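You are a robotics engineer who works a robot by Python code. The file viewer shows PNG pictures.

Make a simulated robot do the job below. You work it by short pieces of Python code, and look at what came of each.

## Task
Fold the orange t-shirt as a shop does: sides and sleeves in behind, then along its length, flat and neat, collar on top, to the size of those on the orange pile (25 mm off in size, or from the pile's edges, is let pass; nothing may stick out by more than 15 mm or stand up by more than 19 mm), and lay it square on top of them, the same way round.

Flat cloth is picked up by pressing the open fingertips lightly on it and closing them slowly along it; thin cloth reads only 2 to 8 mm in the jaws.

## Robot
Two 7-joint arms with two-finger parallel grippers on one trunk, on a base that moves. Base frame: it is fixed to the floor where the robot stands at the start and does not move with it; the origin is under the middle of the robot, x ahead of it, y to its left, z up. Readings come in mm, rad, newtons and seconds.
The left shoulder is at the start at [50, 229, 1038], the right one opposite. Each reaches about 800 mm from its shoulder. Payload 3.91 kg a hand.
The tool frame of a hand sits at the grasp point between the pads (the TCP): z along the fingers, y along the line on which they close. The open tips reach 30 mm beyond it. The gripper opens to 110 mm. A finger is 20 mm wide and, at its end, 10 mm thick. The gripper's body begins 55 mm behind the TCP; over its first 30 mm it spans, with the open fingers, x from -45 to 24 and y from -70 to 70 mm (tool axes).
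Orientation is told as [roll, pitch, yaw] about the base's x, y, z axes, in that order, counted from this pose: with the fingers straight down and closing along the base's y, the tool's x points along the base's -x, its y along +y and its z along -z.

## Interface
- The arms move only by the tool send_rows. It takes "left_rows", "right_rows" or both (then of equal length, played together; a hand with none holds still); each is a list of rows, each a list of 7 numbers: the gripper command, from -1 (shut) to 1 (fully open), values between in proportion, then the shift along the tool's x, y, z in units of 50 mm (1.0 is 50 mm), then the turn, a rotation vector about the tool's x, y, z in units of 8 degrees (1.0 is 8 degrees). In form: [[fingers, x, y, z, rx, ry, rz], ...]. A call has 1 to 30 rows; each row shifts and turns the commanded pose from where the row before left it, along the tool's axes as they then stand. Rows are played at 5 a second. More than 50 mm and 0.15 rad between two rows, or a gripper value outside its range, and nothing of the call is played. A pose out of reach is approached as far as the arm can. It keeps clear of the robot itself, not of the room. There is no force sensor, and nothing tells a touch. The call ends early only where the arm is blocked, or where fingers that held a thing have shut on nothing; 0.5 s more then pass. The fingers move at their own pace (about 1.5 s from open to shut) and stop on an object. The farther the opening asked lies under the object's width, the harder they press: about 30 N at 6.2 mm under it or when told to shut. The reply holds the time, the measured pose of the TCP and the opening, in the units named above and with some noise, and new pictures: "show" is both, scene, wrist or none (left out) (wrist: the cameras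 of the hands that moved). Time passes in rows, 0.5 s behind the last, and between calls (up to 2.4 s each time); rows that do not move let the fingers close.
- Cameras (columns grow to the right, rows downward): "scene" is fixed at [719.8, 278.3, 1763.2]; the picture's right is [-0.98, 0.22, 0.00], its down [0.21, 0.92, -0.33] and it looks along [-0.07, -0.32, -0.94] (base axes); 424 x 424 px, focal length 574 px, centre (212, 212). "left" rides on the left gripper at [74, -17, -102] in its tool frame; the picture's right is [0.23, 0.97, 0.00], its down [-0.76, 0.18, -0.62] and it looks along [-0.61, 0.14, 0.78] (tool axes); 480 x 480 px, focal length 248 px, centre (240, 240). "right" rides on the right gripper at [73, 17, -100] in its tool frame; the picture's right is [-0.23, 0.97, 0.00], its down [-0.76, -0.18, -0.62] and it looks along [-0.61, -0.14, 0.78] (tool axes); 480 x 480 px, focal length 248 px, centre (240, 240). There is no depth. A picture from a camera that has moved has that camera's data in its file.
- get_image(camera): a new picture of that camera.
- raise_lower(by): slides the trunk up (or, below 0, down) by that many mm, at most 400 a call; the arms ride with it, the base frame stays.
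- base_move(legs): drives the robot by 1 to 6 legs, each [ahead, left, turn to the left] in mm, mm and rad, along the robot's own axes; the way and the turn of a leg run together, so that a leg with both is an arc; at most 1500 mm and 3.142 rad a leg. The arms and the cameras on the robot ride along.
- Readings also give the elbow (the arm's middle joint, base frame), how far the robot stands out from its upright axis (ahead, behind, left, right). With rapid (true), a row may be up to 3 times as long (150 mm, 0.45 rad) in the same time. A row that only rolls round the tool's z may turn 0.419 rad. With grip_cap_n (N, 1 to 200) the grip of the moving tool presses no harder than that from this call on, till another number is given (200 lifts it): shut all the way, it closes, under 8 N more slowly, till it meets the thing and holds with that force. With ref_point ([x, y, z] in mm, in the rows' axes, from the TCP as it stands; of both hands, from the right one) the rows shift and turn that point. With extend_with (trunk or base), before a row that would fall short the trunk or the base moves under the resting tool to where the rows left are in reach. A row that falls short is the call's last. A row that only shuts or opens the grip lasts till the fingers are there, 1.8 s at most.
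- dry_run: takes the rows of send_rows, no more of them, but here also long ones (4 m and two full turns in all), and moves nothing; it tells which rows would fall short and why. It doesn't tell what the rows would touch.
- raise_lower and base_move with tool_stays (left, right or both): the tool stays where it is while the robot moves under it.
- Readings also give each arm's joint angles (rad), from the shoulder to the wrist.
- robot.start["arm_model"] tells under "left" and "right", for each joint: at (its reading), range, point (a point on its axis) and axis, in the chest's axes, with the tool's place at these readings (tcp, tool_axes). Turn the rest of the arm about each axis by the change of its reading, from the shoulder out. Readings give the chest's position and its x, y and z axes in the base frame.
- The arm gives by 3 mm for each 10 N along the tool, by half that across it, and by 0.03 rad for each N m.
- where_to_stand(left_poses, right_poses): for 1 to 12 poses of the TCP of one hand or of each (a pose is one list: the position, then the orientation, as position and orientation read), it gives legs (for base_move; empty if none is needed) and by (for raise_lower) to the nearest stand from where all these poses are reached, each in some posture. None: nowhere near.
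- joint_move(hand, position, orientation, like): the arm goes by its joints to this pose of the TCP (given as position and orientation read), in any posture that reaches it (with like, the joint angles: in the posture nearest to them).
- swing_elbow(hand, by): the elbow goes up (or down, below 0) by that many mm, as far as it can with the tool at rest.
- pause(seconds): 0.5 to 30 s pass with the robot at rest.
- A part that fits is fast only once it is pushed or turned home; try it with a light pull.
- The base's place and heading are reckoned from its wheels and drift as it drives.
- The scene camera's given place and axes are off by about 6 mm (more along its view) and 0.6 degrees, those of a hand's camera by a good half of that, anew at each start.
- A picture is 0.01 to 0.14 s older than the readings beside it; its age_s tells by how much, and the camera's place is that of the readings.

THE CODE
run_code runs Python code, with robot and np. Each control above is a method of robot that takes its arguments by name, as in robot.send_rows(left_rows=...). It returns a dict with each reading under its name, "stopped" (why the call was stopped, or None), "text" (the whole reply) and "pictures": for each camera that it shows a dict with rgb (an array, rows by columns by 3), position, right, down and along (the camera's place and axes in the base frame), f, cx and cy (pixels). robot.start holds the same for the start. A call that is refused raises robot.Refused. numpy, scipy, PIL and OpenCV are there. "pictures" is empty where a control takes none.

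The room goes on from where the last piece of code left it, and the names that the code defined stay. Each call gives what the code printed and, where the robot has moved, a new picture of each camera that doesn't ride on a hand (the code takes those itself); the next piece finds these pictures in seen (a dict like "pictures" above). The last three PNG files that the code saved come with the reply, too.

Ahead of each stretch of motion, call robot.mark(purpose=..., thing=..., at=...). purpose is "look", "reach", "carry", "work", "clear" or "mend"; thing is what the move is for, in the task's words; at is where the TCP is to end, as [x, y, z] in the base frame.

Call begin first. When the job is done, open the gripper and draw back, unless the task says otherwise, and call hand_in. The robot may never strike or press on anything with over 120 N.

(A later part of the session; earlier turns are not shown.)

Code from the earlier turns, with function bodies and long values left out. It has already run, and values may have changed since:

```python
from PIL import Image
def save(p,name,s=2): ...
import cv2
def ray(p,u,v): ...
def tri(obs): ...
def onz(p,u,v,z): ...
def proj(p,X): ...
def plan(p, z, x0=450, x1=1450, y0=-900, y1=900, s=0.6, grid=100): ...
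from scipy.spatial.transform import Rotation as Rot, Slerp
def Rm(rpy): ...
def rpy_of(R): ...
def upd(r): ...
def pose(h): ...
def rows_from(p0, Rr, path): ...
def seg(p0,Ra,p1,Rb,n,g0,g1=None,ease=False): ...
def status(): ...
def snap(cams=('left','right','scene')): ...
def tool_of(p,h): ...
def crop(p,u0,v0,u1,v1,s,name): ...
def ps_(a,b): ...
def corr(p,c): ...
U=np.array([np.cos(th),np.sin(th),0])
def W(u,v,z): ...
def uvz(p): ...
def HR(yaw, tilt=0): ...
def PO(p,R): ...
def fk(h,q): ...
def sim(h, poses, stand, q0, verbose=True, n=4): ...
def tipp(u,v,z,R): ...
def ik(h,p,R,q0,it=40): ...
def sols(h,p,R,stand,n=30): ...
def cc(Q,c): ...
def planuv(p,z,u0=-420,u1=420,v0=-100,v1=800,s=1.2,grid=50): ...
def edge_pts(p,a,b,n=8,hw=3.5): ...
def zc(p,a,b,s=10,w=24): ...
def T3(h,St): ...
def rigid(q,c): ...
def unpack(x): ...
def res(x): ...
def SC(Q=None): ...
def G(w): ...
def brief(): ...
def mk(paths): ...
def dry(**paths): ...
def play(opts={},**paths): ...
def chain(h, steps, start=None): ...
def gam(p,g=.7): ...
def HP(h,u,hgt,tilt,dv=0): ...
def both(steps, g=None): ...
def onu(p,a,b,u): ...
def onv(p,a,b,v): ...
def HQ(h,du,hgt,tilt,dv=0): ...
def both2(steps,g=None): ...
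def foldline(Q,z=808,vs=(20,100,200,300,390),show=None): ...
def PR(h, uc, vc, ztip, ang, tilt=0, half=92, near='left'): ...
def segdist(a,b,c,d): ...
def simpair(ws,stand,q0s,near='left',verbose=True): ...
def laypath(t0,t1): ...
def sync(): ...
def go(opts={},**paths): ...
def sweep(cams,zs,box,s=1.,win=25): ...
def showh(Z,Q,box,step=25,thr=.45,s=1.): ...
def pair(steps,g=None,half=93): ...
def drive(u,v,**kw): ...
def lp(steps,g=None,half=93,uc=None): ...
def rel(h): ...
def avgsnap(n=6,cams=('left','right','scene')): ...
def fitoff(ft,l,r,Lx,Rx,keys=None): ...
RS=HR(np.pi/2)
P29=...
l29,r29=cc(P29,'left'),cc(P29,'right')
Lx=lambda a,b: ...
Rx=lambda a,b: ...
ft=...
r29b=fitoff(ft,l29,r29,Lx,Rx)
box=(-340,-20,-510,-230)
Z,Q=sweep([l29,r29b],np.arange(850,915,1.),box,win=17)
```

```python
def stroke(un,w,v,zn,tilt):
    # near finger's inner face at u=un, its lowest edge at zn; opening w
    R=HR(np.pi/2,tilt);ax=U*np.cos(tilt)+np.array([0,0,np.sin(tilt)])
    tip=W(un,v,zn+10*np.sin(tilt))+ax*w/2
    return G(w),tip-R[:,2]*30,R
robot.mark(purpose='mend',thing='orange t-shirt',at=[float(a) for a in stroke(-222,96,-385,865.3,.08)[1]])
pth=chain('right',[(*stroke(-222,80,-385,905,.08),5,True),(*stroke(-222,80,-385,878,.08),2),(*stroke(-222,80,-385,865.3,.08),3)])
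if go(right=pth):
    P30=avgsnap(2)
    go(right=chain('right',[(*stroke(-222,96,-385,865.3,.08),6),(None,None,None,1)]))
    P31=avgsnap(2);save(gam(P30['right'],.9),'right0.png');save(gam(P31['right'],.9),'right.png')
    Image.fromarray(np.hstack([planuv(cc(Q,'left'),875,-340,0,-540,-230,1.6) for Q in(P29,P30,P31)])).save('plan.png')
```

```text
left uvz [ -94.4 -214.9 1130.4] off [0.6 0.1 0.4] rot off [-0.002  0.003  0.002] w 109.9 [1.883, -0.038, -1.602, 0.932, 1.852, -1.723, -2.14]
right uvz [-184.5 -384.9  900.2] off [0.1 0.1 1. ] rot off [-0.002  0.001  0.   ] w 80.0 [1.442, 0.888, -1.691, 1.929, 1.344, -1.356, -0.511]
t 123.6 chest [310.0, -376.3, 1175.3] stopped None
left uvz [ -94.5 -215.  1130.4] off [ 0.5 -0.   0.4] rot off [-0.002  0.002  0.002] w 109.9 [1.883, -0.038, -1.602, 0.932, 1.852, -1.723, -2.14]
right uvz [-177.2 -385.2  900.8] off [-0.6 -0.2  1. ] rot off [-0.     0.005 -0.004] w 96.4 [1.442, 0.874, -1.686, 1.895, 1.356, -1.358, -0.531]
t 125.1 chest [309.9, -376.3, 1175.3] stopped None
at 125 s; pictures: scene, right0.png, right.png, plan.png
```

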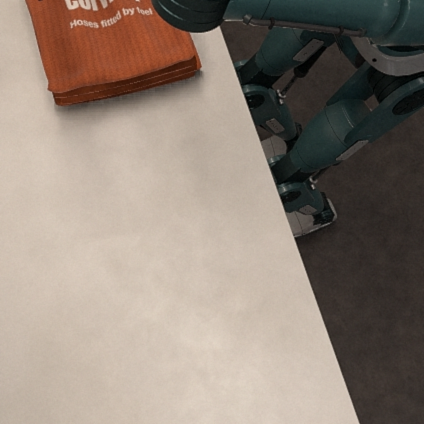

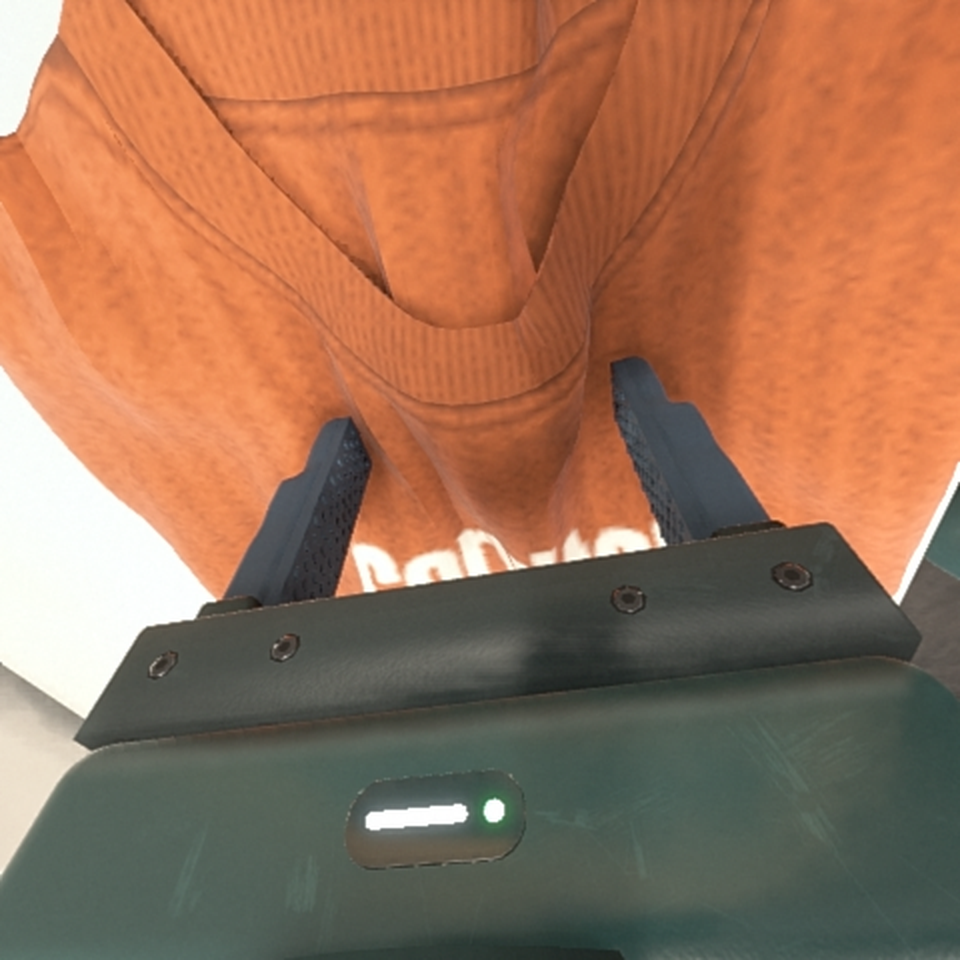

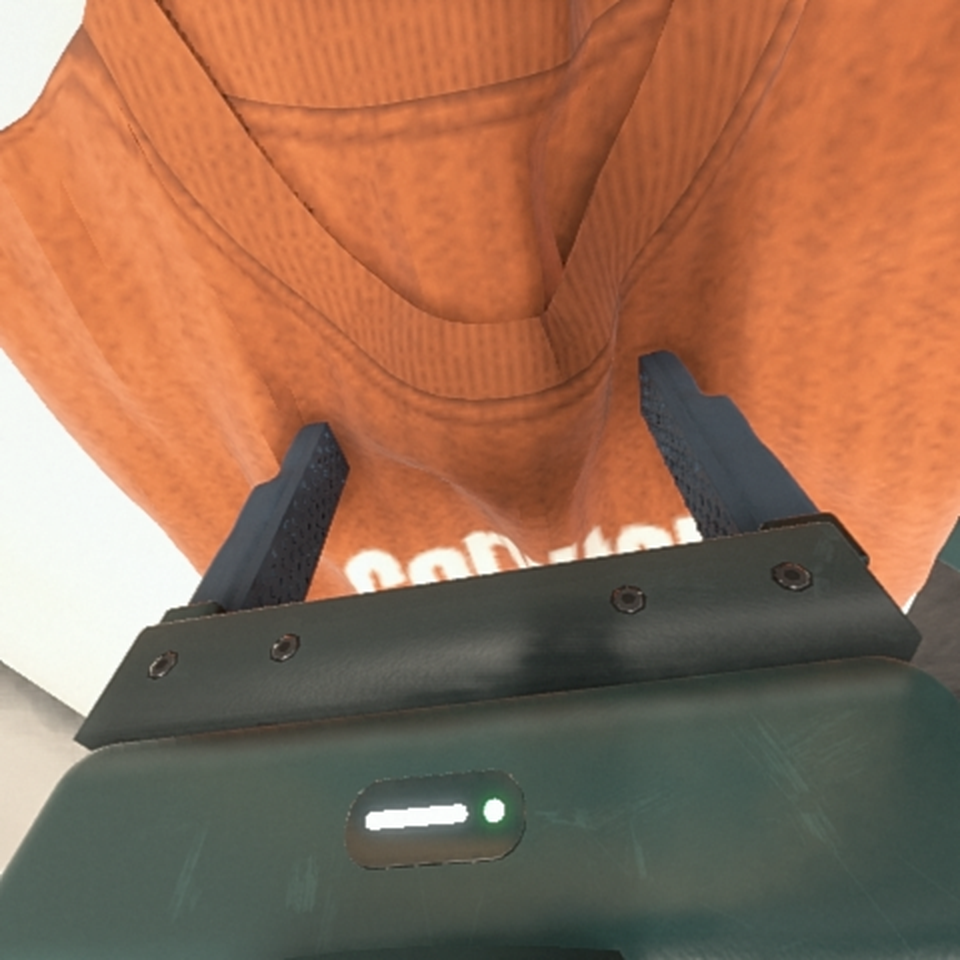

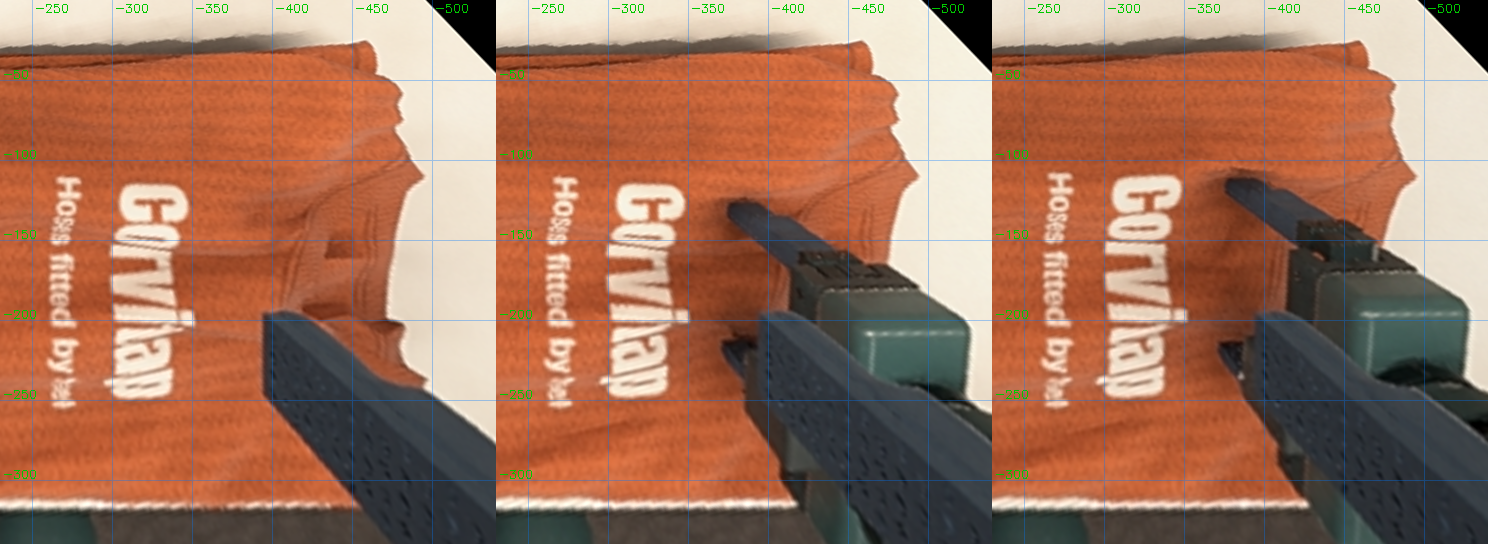

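```python
go(right=chain('right',[(*stroke(-222,109,-385,865.3,.08),5),(None,None,None,1)]))
P32=avgsnap(2)
go(right=chain('right',[(*stroke(-222,109,-385,876,.08),2),(G(110),W(-172,-400,950),RS,2),(G(110),W(-180,-440,1040),RS,4,True)]))
P33=avgsnap(4);save(gam(P32['right'],.9),'right0.png');save(gam(P33['right'],.9),'right.png')
Image.fromarray(np.hstack([planuv(cc(P33,c),875,-400,40,-580,-80,1.5) for c in('left','right')])).save('plan.png')
l33,r33=cc(P33,'left'),cc(P33,'right')
def samefix(r_new,r_old,r_oldb):
    B=np.stack([r_old[k] for k in('right','down','along')],1);Bb=np.stack([r_oldb[k] for k in('right','down','along')],1)
    return corr(r_new,np.r_[B.T@(r_oldb['position']-r_old['position']),Rot.from_matrix(B.T@Bb).as_rotvec()])
r33b=samefix(r33,r29,r29b)
Z,Q=sweep([l33,r33b],np.arange(850,905,1.),box,win=17);showh(Z,Q,box,step=15,thr=.55)
```

```text
left uvz [ -94.5 -215.  1130.4] off [ 0.5 -0.   0.4] rot off [-0.002  0.003  0.002] w 109.9 [1.883, -0.038, -1.602, 0.932, 1.852, -1.723, -2.14]
right uvz [-170.9 -385.1  901.5] off [-0.8 -0.1  1.1] rot off [-0.003  0.008 -0.004] w 109.2 [1.442, 0.86, -1.681, 1.866, 1.365, -1.361, -0.546]
t 126.5 chest [309.9, -376.4, 1175.3] stopped None
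left uvz [ -94.2 -215.  1130.2] off [ 0.8 -0.   0.2] rot off [-0.002  0.003  0.002] w 109.9 [1.883, -0.038, -1.602, 0.93, 1.852, -1.723, -2.142]
right uvz [-180.6 -440.1 1040.5] off [-0.6 -0.1  0.5] rot off [-0.     0.002 -0.004] w 109.2 [1.682, 1.002, -1.534, 1.864, 1.669, -1.679, -0.714]
t 128.8 chest [310.3, -376.4, 1175.0] stopped None
   v -240 -255 -270 -285 -300 -315 -330 -345 -360 -375 -390 -405 -420 -435 -450 -465 -480 -495
 -30  854  854  856  857  857    .    .    .    .    .  856  864  863  859  860  886  869    .
 -45    .  862  863  861  860  885    .  856    .    .    .  856  875  857  873  868    .  872
 -60  858  857  859  900  858  858    .    .    .    .  879  854  854  856  856  879    .  870
 -75  878  879  879  853  851    .    .    .  875    .    .  878    .  893    .    .  863  862
 -90  879  878  877  876  875  874  874    .  891  893  892  896  878    .    .    .  864  862
-105  884  885  884  883  883  879  879  884  865  892    .    .    .  882  877  873    .  862
-120  885  887  887  886  886  885  885  885    .  896  876    .    .  872    .    .    .    .
-135    .    .    .  878  883  863  883  883  881  878    .    .    .    .    .  862    .    .
-150  867  869  868  870  870  872    .    .  880  864    .    .    .    .    .  863    .    .
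-165  865  867  867  867  869  870  873  874    .    .    .    .  874    .    .    .  851    .
-180  869    .  870  869  884  882    .  880  891    .    .  873  874    .  863    .    .    .
-195    .  880    .    .  890  890  892  892    .    .    .    .    .    .  865    .  851    .
-210  886  888  889  889  889  861    .    .  887    .    .    .    .    .    .    .    .    .
-225  886  888  887  883  884  882  879  879  874  890    .    .    .    .    .    .  882    .
-240    .    .    .    .  876  875  875  876  872  869    .    .    .    .    .    .    .    .
-255  873  872  872  871  872  871  872  873  868  868    .    .    .    .    .    .    .    .
-270  873  873  870  872    .    .    .    .    .    .    .    .    .    .    .    .    .    .
-285  880  881  902    .    .    .    .    .    .    .  875  869    .    .    .    .    .    .
-300  882    .    .    .    .    .    .    .    .  875  875  875  875    .    .    .    .    .
-315    .    .    .    .    .    .    .    .    .  868  869  869  861    .    .    .    .    .
-330    .    .    .    .    .    .    .    .    .    .    .  864  864    .  882    .    .    .
at 129 s; pictures: scene, right0.png, right.png, plan.png
```

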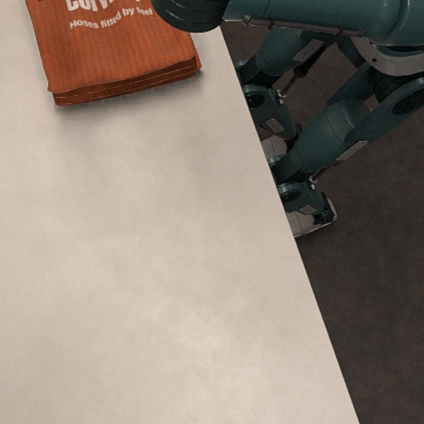

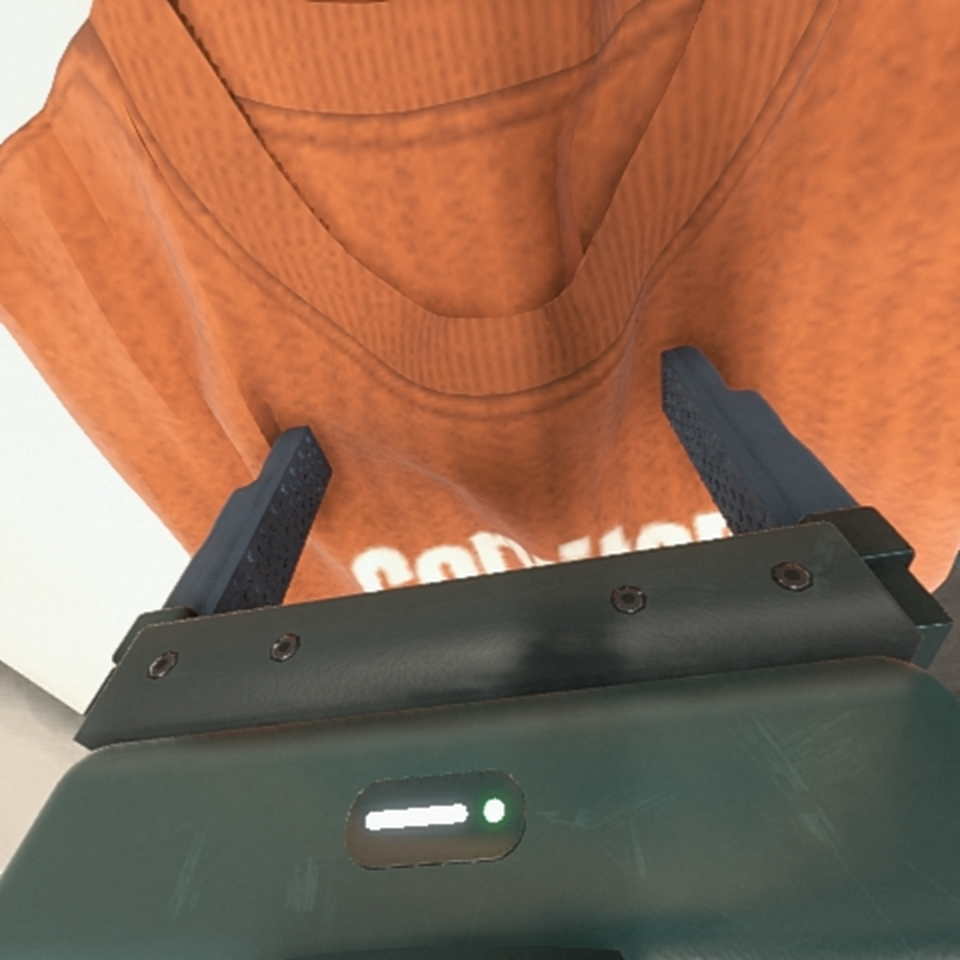

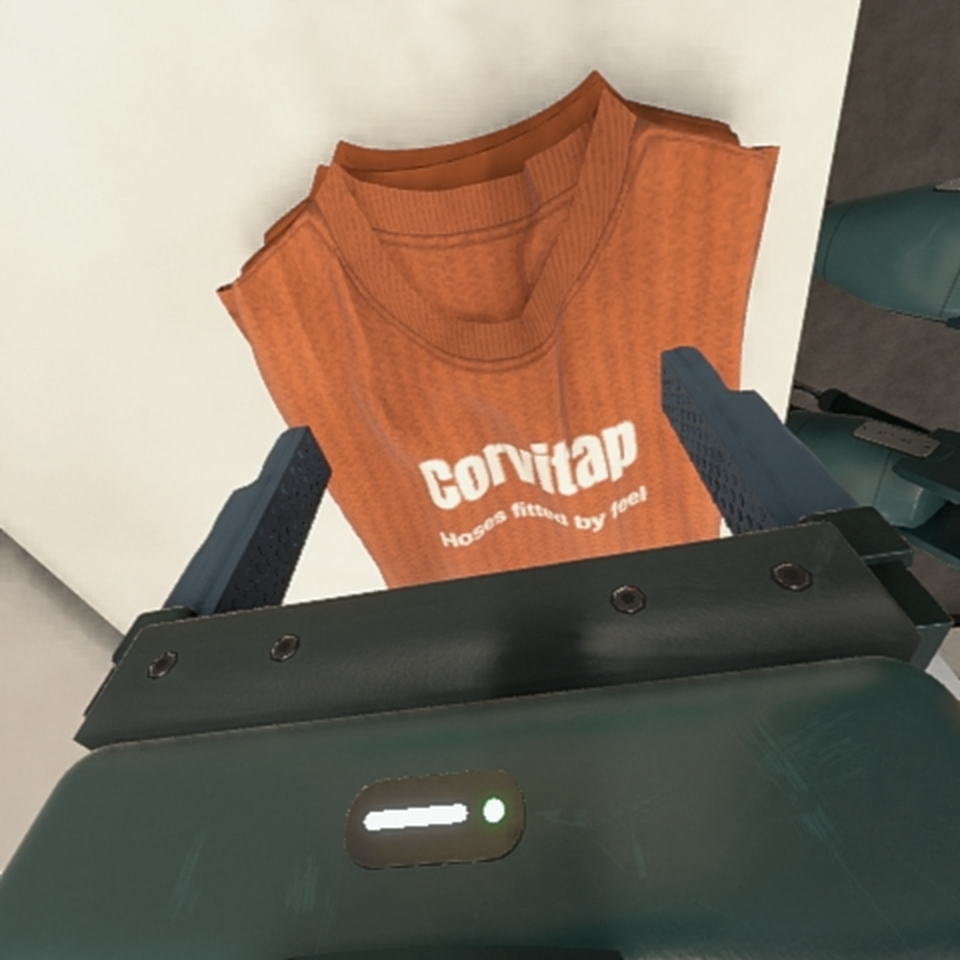

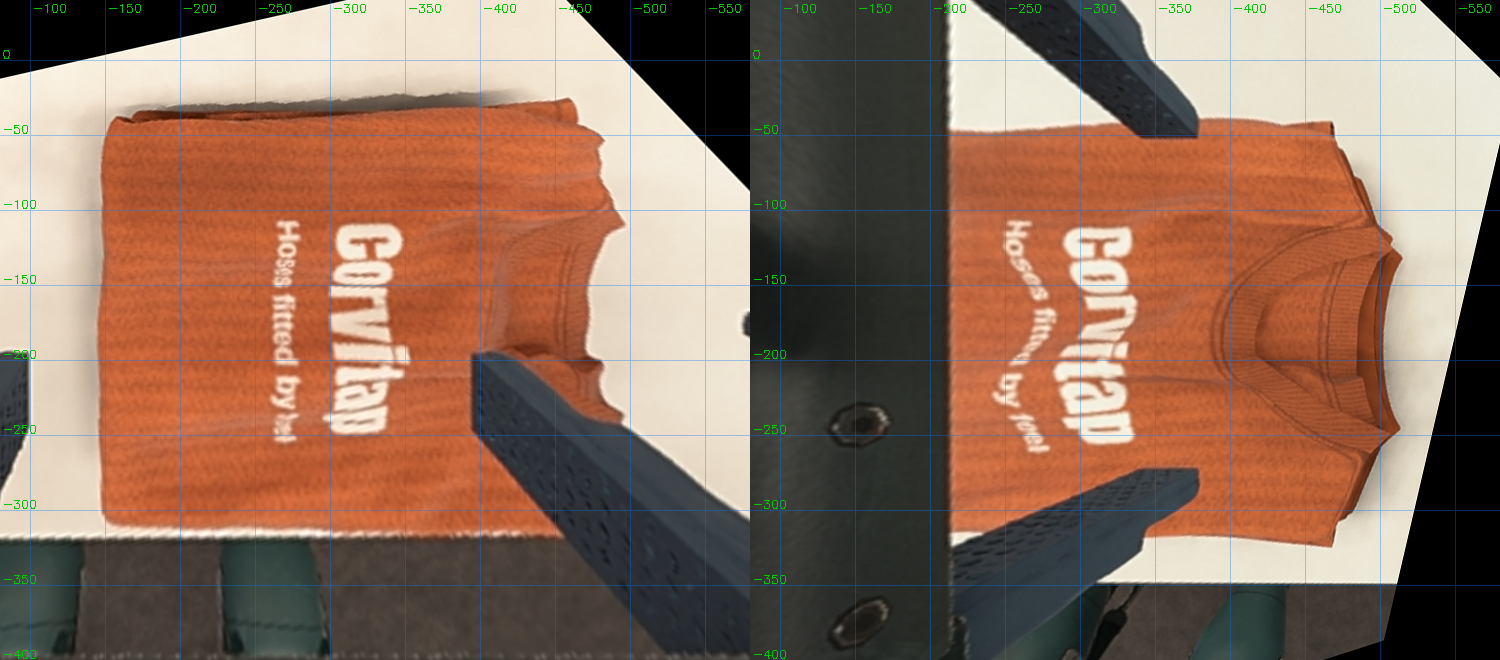

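```python
def tipat(u,v,z,w=0):return G(w),W(u,v,z+30),RS
robot.mark(purpose='mend',thing='orange t-shirt',at=[float(a) for a in W(-60,-390,902)])
pth=chain('right',[(*tipat(-135,-390,910,6),7,True),(*tipat(-133,-390,872,6),3),(*tipat(-95,-390,872,6),6)])
if go(right=pth):
    P34=avgsnap(2);save(gam(P34['right'],.9),'right.png')
    Image.fromarray(np.hstack([planuv(cc(Q,'left'),875,-340,0,-540,-130,1.6) for Q in(P33,P34)])).save('plan.png')
```

```text
left uvz [ -94.2 -214.9 1130.3] off [0.8 0.1 0.3] rot off [-0.002  0.003  0.002] w 109.9 [1.883, -0.038, -1.602, 0.93, 1.852, -1.723, -2.142]
right uvz [ -95.7 -390.3  902.6] off [-0.7 -0.3  0.6] rot off [ 0.005  0.    -0.002] w 5.3 [1.459, 0.684, -1.663, 1.457, 1.506, -1.396, -0.799]
t 132.3 chest [310.2, -376.3, 1175.0] stopped None
at 133 s; pictures: scene, right.png, plan.png
```

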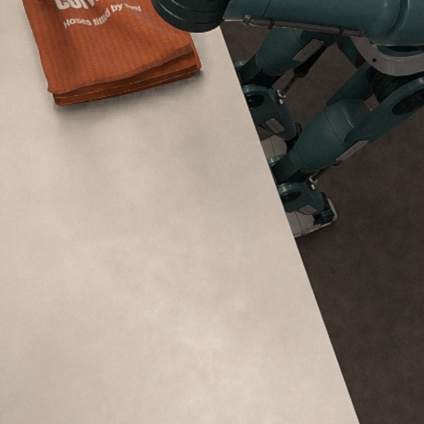

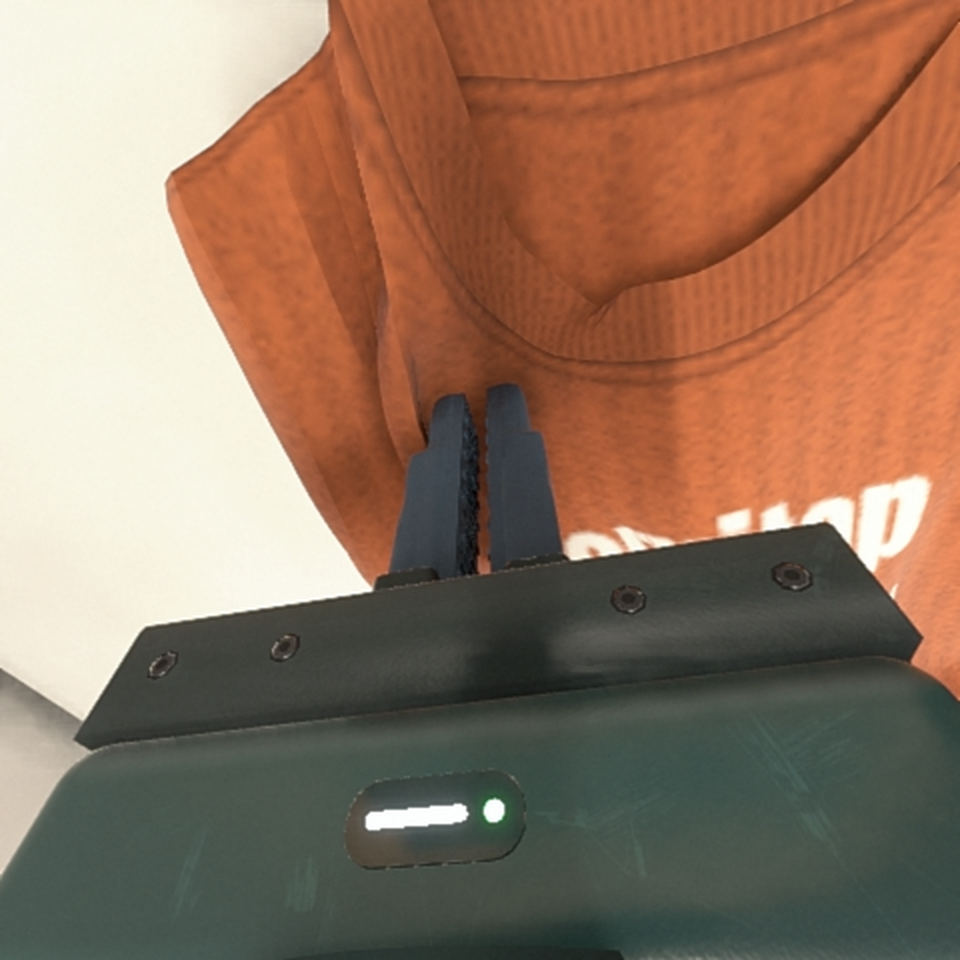

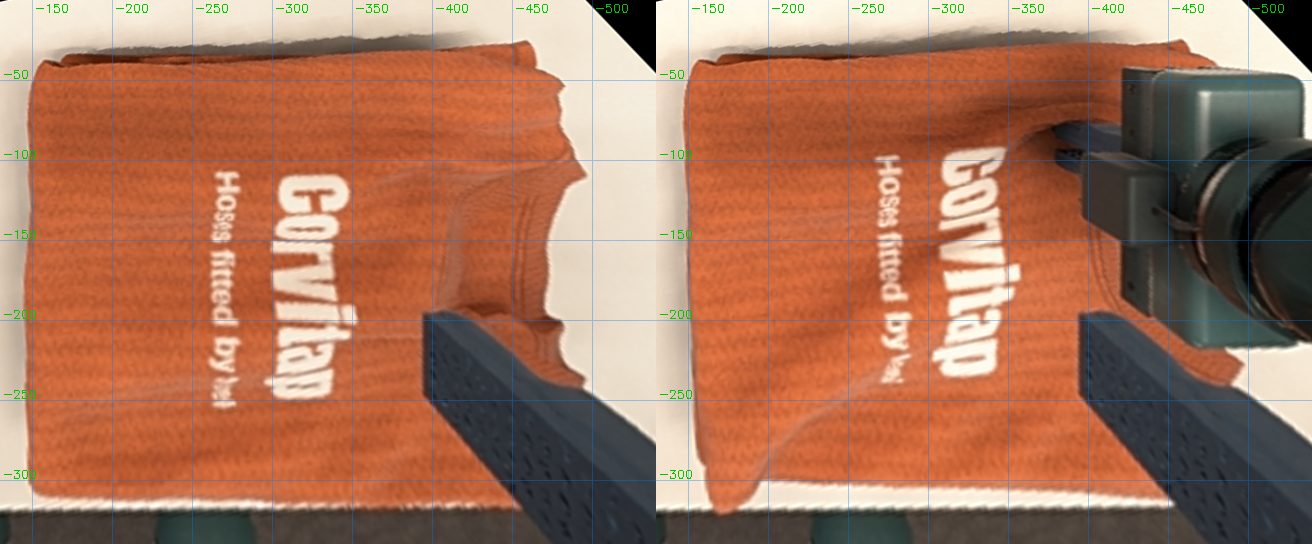

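```python
Image.fromarray(np.vstack([cv2.resize(gam(Q['scene'])['rgb'][0:120,20:230],None,fx=5,fy=5,interpolation=cv2.INTER_CUBIC) for Q in(P33,P34)])).save('scene.png')
crop(gam(P34['left'],.9),170,35,455,285,4,'left.png')
```

```text
at 133 s; pictures: scene.png, left.png
```

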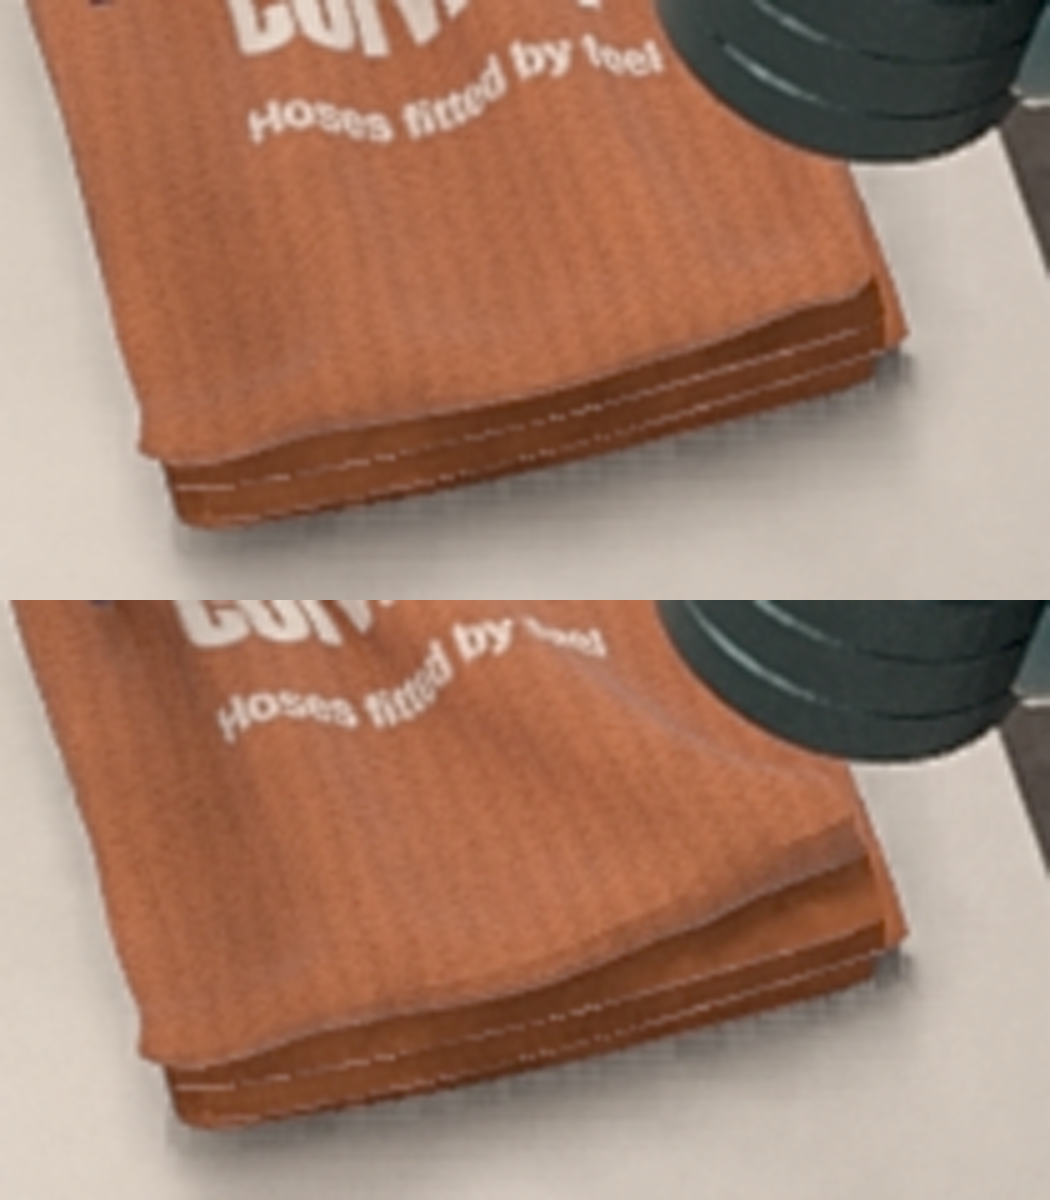

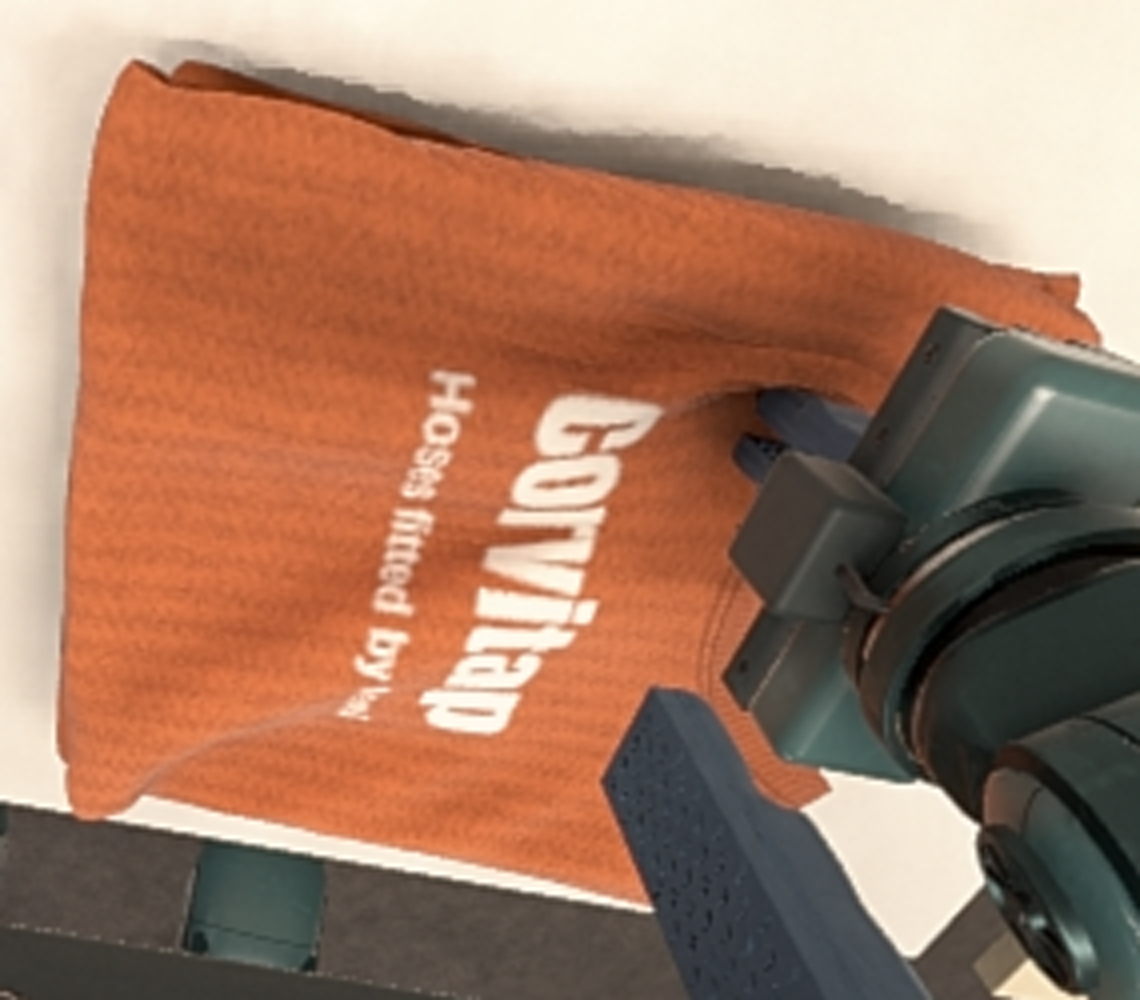

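```python
go(right=chain('right',[(*tipat(-103,-390,873,6),3),(*tipat(-104,-390,900,6),3),(G(60),W(-130,-420,1000),RS,3)]))
P35a=avgsnap(4,('right',))
go(right=chain('right',[(G(110),W(-180,-440,1040),RS,4,True)]))
P35=avgsnap(4);save(gam(P35['right'],.9),'right.png');crop(gam(P35['scene']),20,0,230,120,5,'scene.png')
Image.fromarray(np.hstack([planuv(cc(P35,c),875,-400,40,-580,-80,1.5) for c in('left','right')])).save('plan.png')
Z,Q=sweep([cc(P35,'left'),samefix(cc(P35,'right'),r29,r29b)],np.arange(850,905,1.),box,win=17);showh(Z,Q,box,step=15,thr=.55)
```

```text
left uvz [ -94.2 -214.9 1130.1] off [0.8 0.1 0.1] rot off [-0.002  0.003  0.002] w 109.9 [1.881, -0.037, -1.602, 0.934, 1.85, -1.721, -2.14]
right uvz [-130.8 -420.2 1000.2] off [-0.8 -0.2  0.2] rot off [-0.002 -0.004 -0.002] w 60.0 [1.62, 0.852, -1.593, 1.669, 1.6, -1.58, -0.766]
t 134.8 chest [310.3, -376.2, 1176.6] stopped None
left uvz [ -94.3 -215.  1130.3] off [ 0.7 -0.   0.3] rot off [-0.002  0.003  0.002] w 109.9 [1.881, -0.037, -1.602, 0.934, 1.85, -1.721, -2.14]
right uvz [-181.2 -440.  1040.3] off [-1.2  0.   0.3] rot off [ 0.002 -0.002 -0.002] w 109.9 [1.682, 1.005, -1.538, 1.869, 1.665, -1.672, -0.714]
t 136.0 chest [310.1, -376.2, 1176.6] stopped None
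   v -240 -255 -270 -285 -300 -315 -330 -345 -360 -375 -390 -405 -420 -435 -450 -465 -480 -495
 -30  857  858  861  862  861    .    .    .    .    .  864  870  871  871  867    .  888    .
 -45    .  887  891  893  896  860    .    .    .    .  859  854    .  858  857  879    .  869
 -60  877  880  882  882  882    .    .    .    .  850  883  882  880  882    .  877    .  879
 -75  876  854  854  877  897    .  890  889  853  858  858  886  886  885  884  899    .  899
 -90  877  882  883  894  885  884  885  888  891  889  888  889  857  886  885  863  884  882
-105    .  888    .    .  888  886  886  882  887  872    .    .    .  891  869  867    .    .
-120  886  889  889  850  886  885  883  881    .  860    .    .    .    .    .    .  874  851
-135    .  885    .    .    .    .  881  881  881  880  881  881  877    .    .    .    .    .
-150  870  869  869  868  872  872  875  878  882  884  883  882  874  874  862  864  850    .
-165  866  866  866  867  869    .    .    .  889  888  884    .  873  874    .  864  850  878
-180  867    .    .    .  904  864  890  890  890  885    .    .  873  873    .  864    .    .
-195    .  893    .    .  892  892    .    .  894    .    .    .    .    .  901  866    .    .
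-210    .  893  895  894  886  856  879  878  876  874    .    .    .    .    .    .    .    .
-225    .  898    .    .  883  880  878  878  874  871    .    .    .    .    .    .    .    .
-240    .    .  850    .  879  877  877  877  872  871    .    .    .    .    .    .    .    .
-255    .  873  873  873  874  874  874  869  867  872    .    .    .    .    .    .    .    .
-270  872  873  876  875    .    .    .    .    .    .    .    .    .    .    .    .    .    .
-285    .    .    .    .    .    .    .    .    .    .    .    .    .    .    .    .    .    .
-300    .    .    .    .    .    .    .    .    .    .  871  872  874    .    .    .    .    .
-315    .    .    .    .    .    .    .    .  860  860  860  859  858  856    .    .    .    .
-330    .    .    .    .    .    .    .    .    .    .    .    .    .    .  883    .    .    .
at 136 s; pictures: scene, right.png, scene.png, plan.png
```

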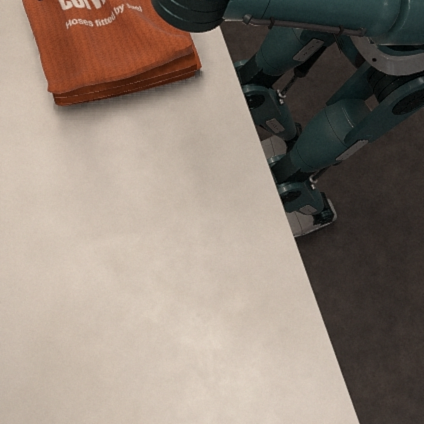

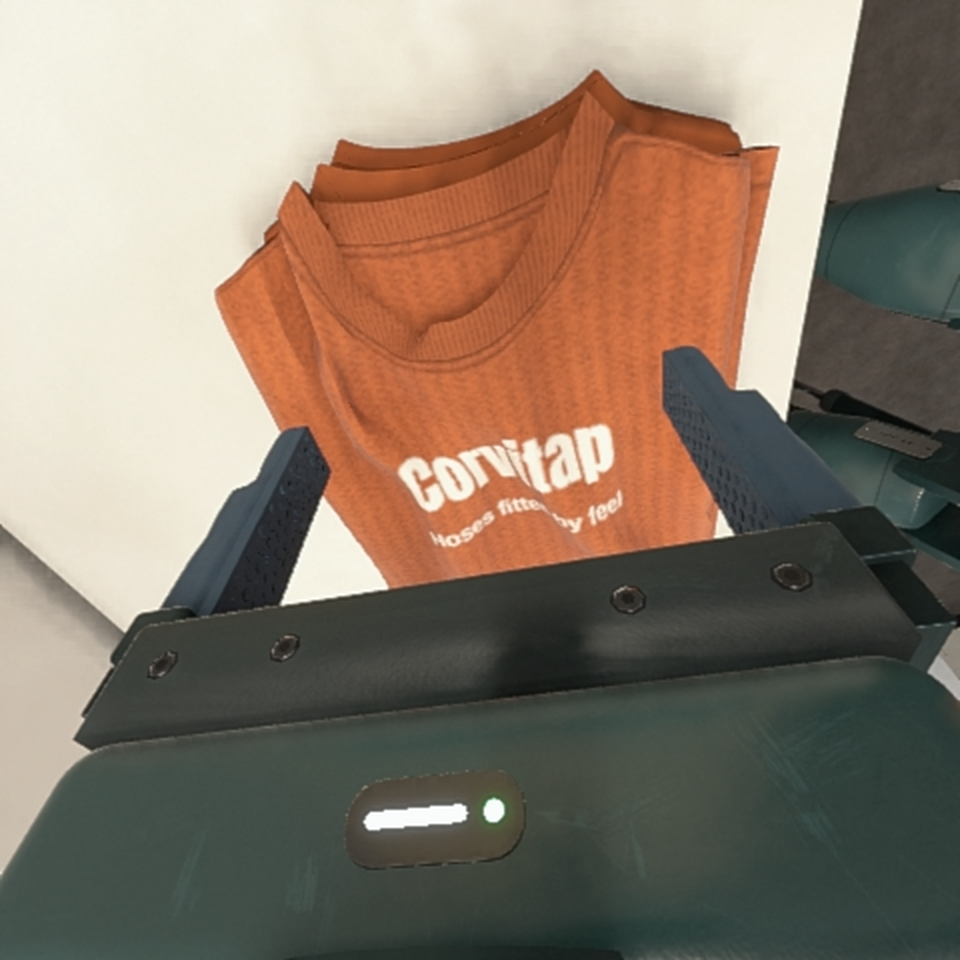

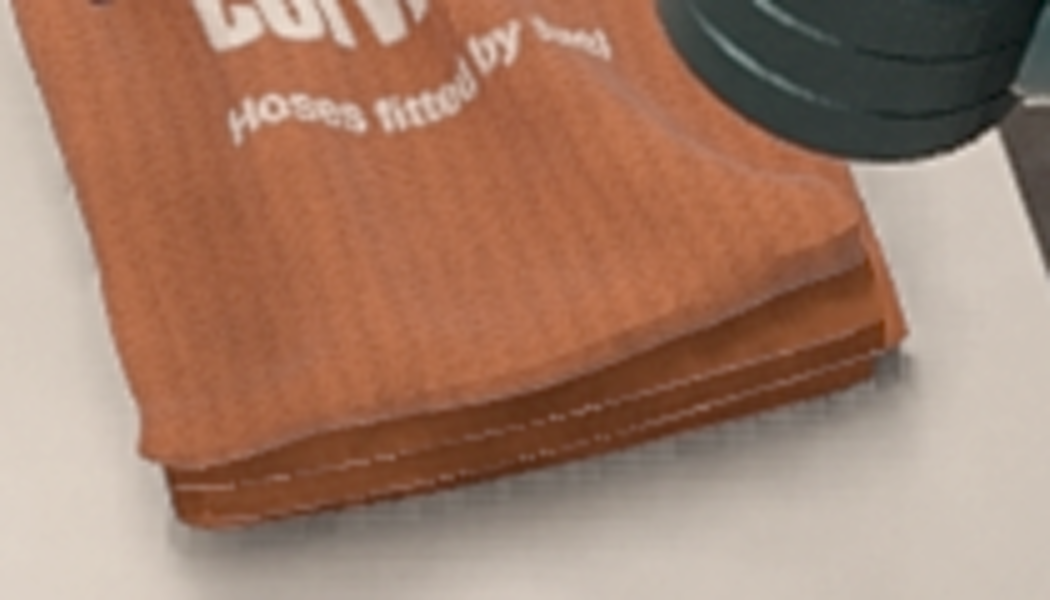

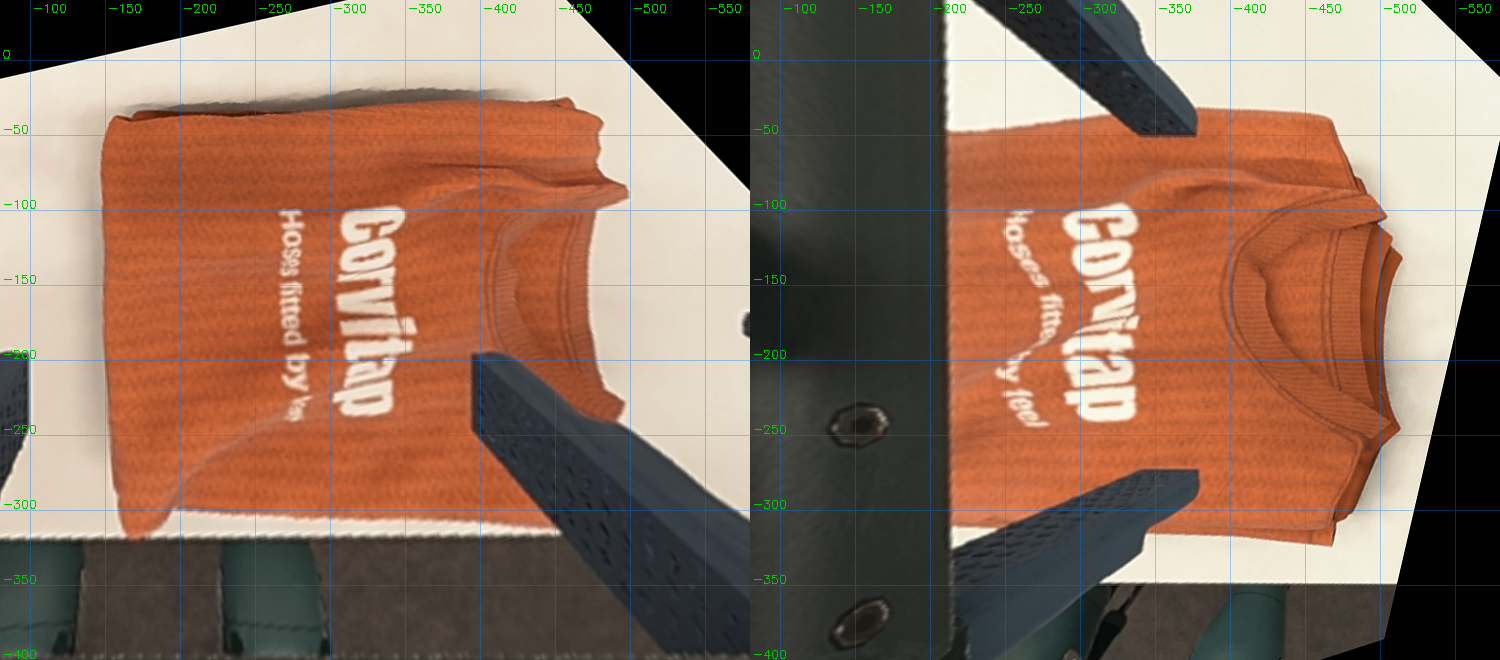

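```python
RN=HR(0)
robot.mark(purpose='mend',thing='orange t-shirt',at=[float(a) for a in W(-270,-350,895)])
pth=chain('right',[(G(84),W(-255,-352,960),HR(.12),11),(None,W(-257,-350,912),RN,3),(None,W(-257,-350,896),RN,3)])
if go(right=pth):
    P36=avgsnap(2);save(gam(P36['right'],.9),'right.png');save(gam(P36['left'],.9),'left.png')
```

```text
left uvz [ -94.5 -215.  1130.4] off [ 0.5 -0.   0.4] rot off [-0.002  0.002  0.002] w 109.9 [1.881, -0.037, -1.602, 0.932, 1.852, -1.721, -2.14]
right uvz [-257.1 -350.5  897.3] off [-0.1 -0.5  1.3] rot off [ 0.002  0.    -0.002] w 83.7 [1.443, 0.874, -1.74, 2.136, 1.356, -1.389, 1.278]
t 139.7 chest [310.1, -376.4, 1175.6] stopped None
at 140 s; pictures: scene, right.png, left.png
```

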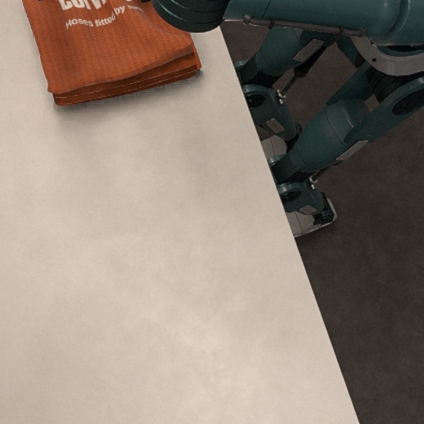

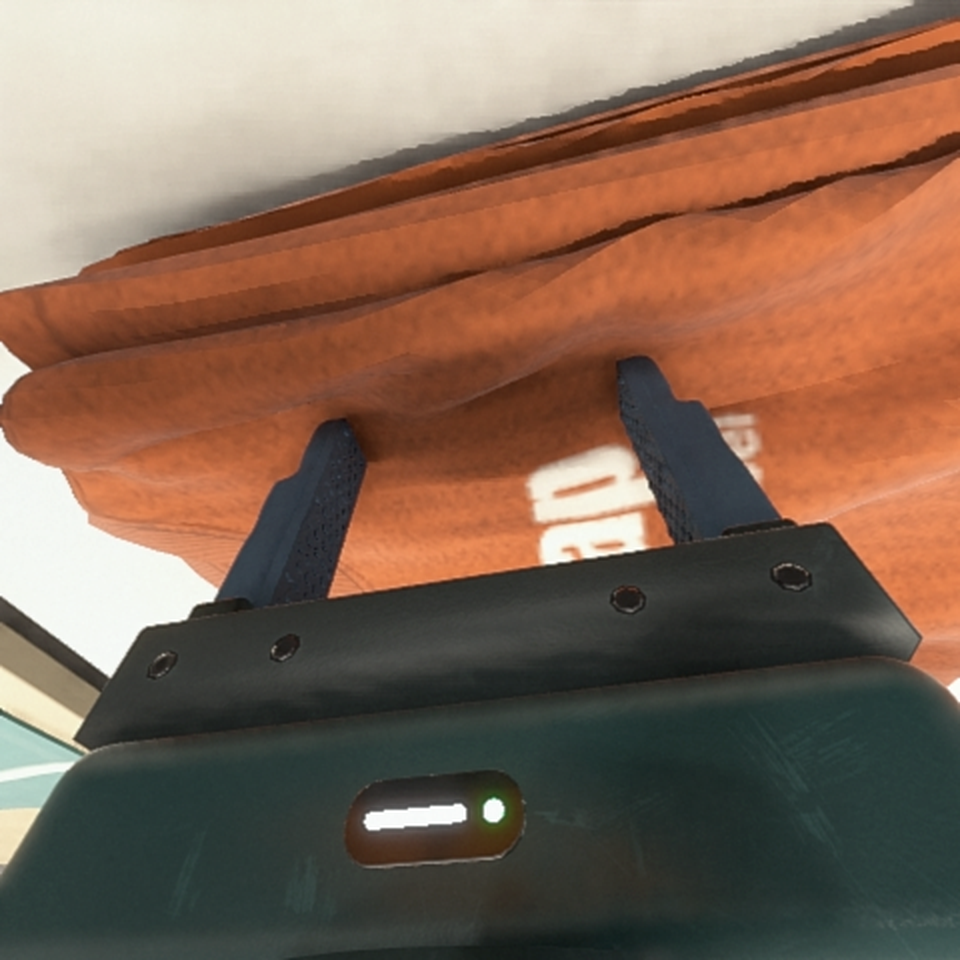

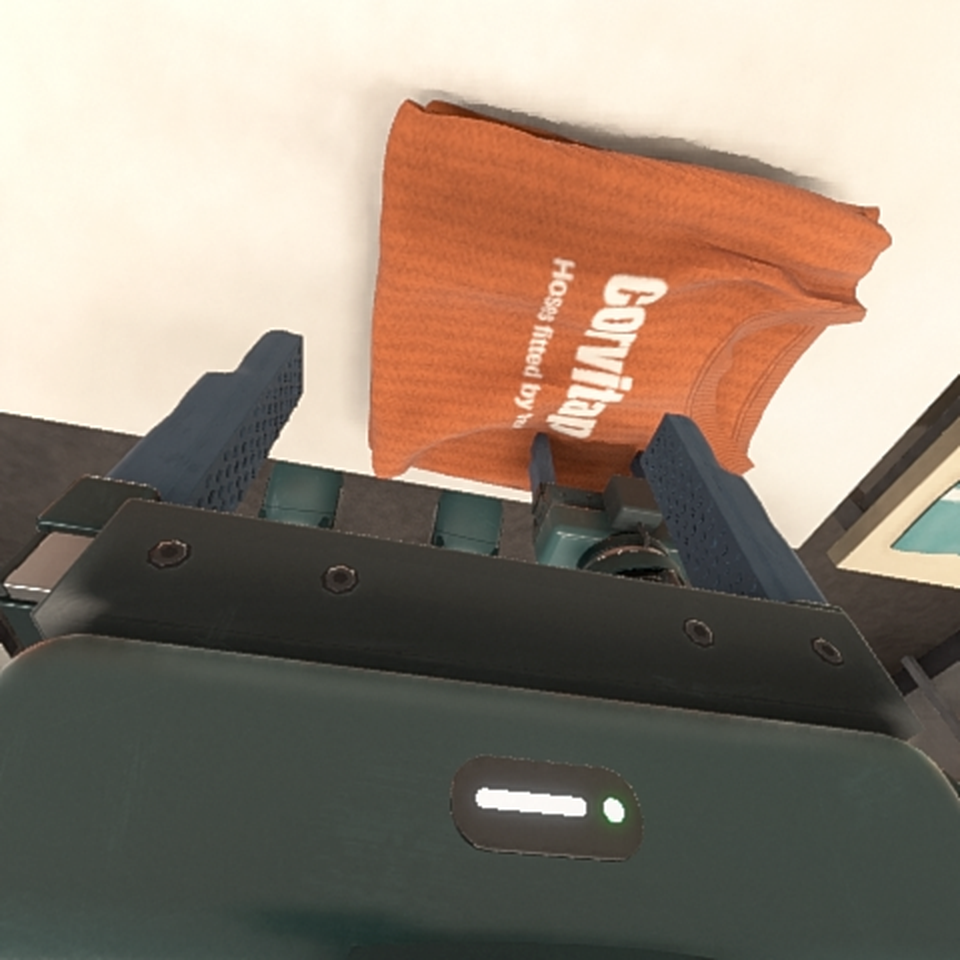

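```python
if go(right=chain('right',[(None,W(-257,-350,898.3),RN,1),(None,W(-275,-350,898),RN,6)])):
    P37=avgsnap(2);save(gam(P37['right'],.9),'right.png');crop(gam(P37['scene']),20,0,230,120,5,'scene.png')
    Image.fromarray(np.hstack([planuv(cc(Q,'left'),875,-340,0,-540,-130,1.6) for Q in(P36,P37)])).save('plan.png')
```

```text
left uvz [ -94.2 -214.9 1130.2] off [0.8 0.1 0.2] rot off [-0.002  0.003  0.002] w 109.9 [1.883, -0.037, -1.602, 0.932, 1.852, -1.721, -2.14]
right uvz [-274.9 -350.7  898.2] off [ 0.1 -0.7  0.2] rot off [ 0.    -0.002 -0.002] w 83.7 [1.436, 0.897, -1.744, 2.204, 1.335, -1.398, 1.323]
t 141.6 chest [310.3, -376.3, 1175.6] stopped None
at 142 s; pictures: scene, right.png, scene.png, plan.png
```

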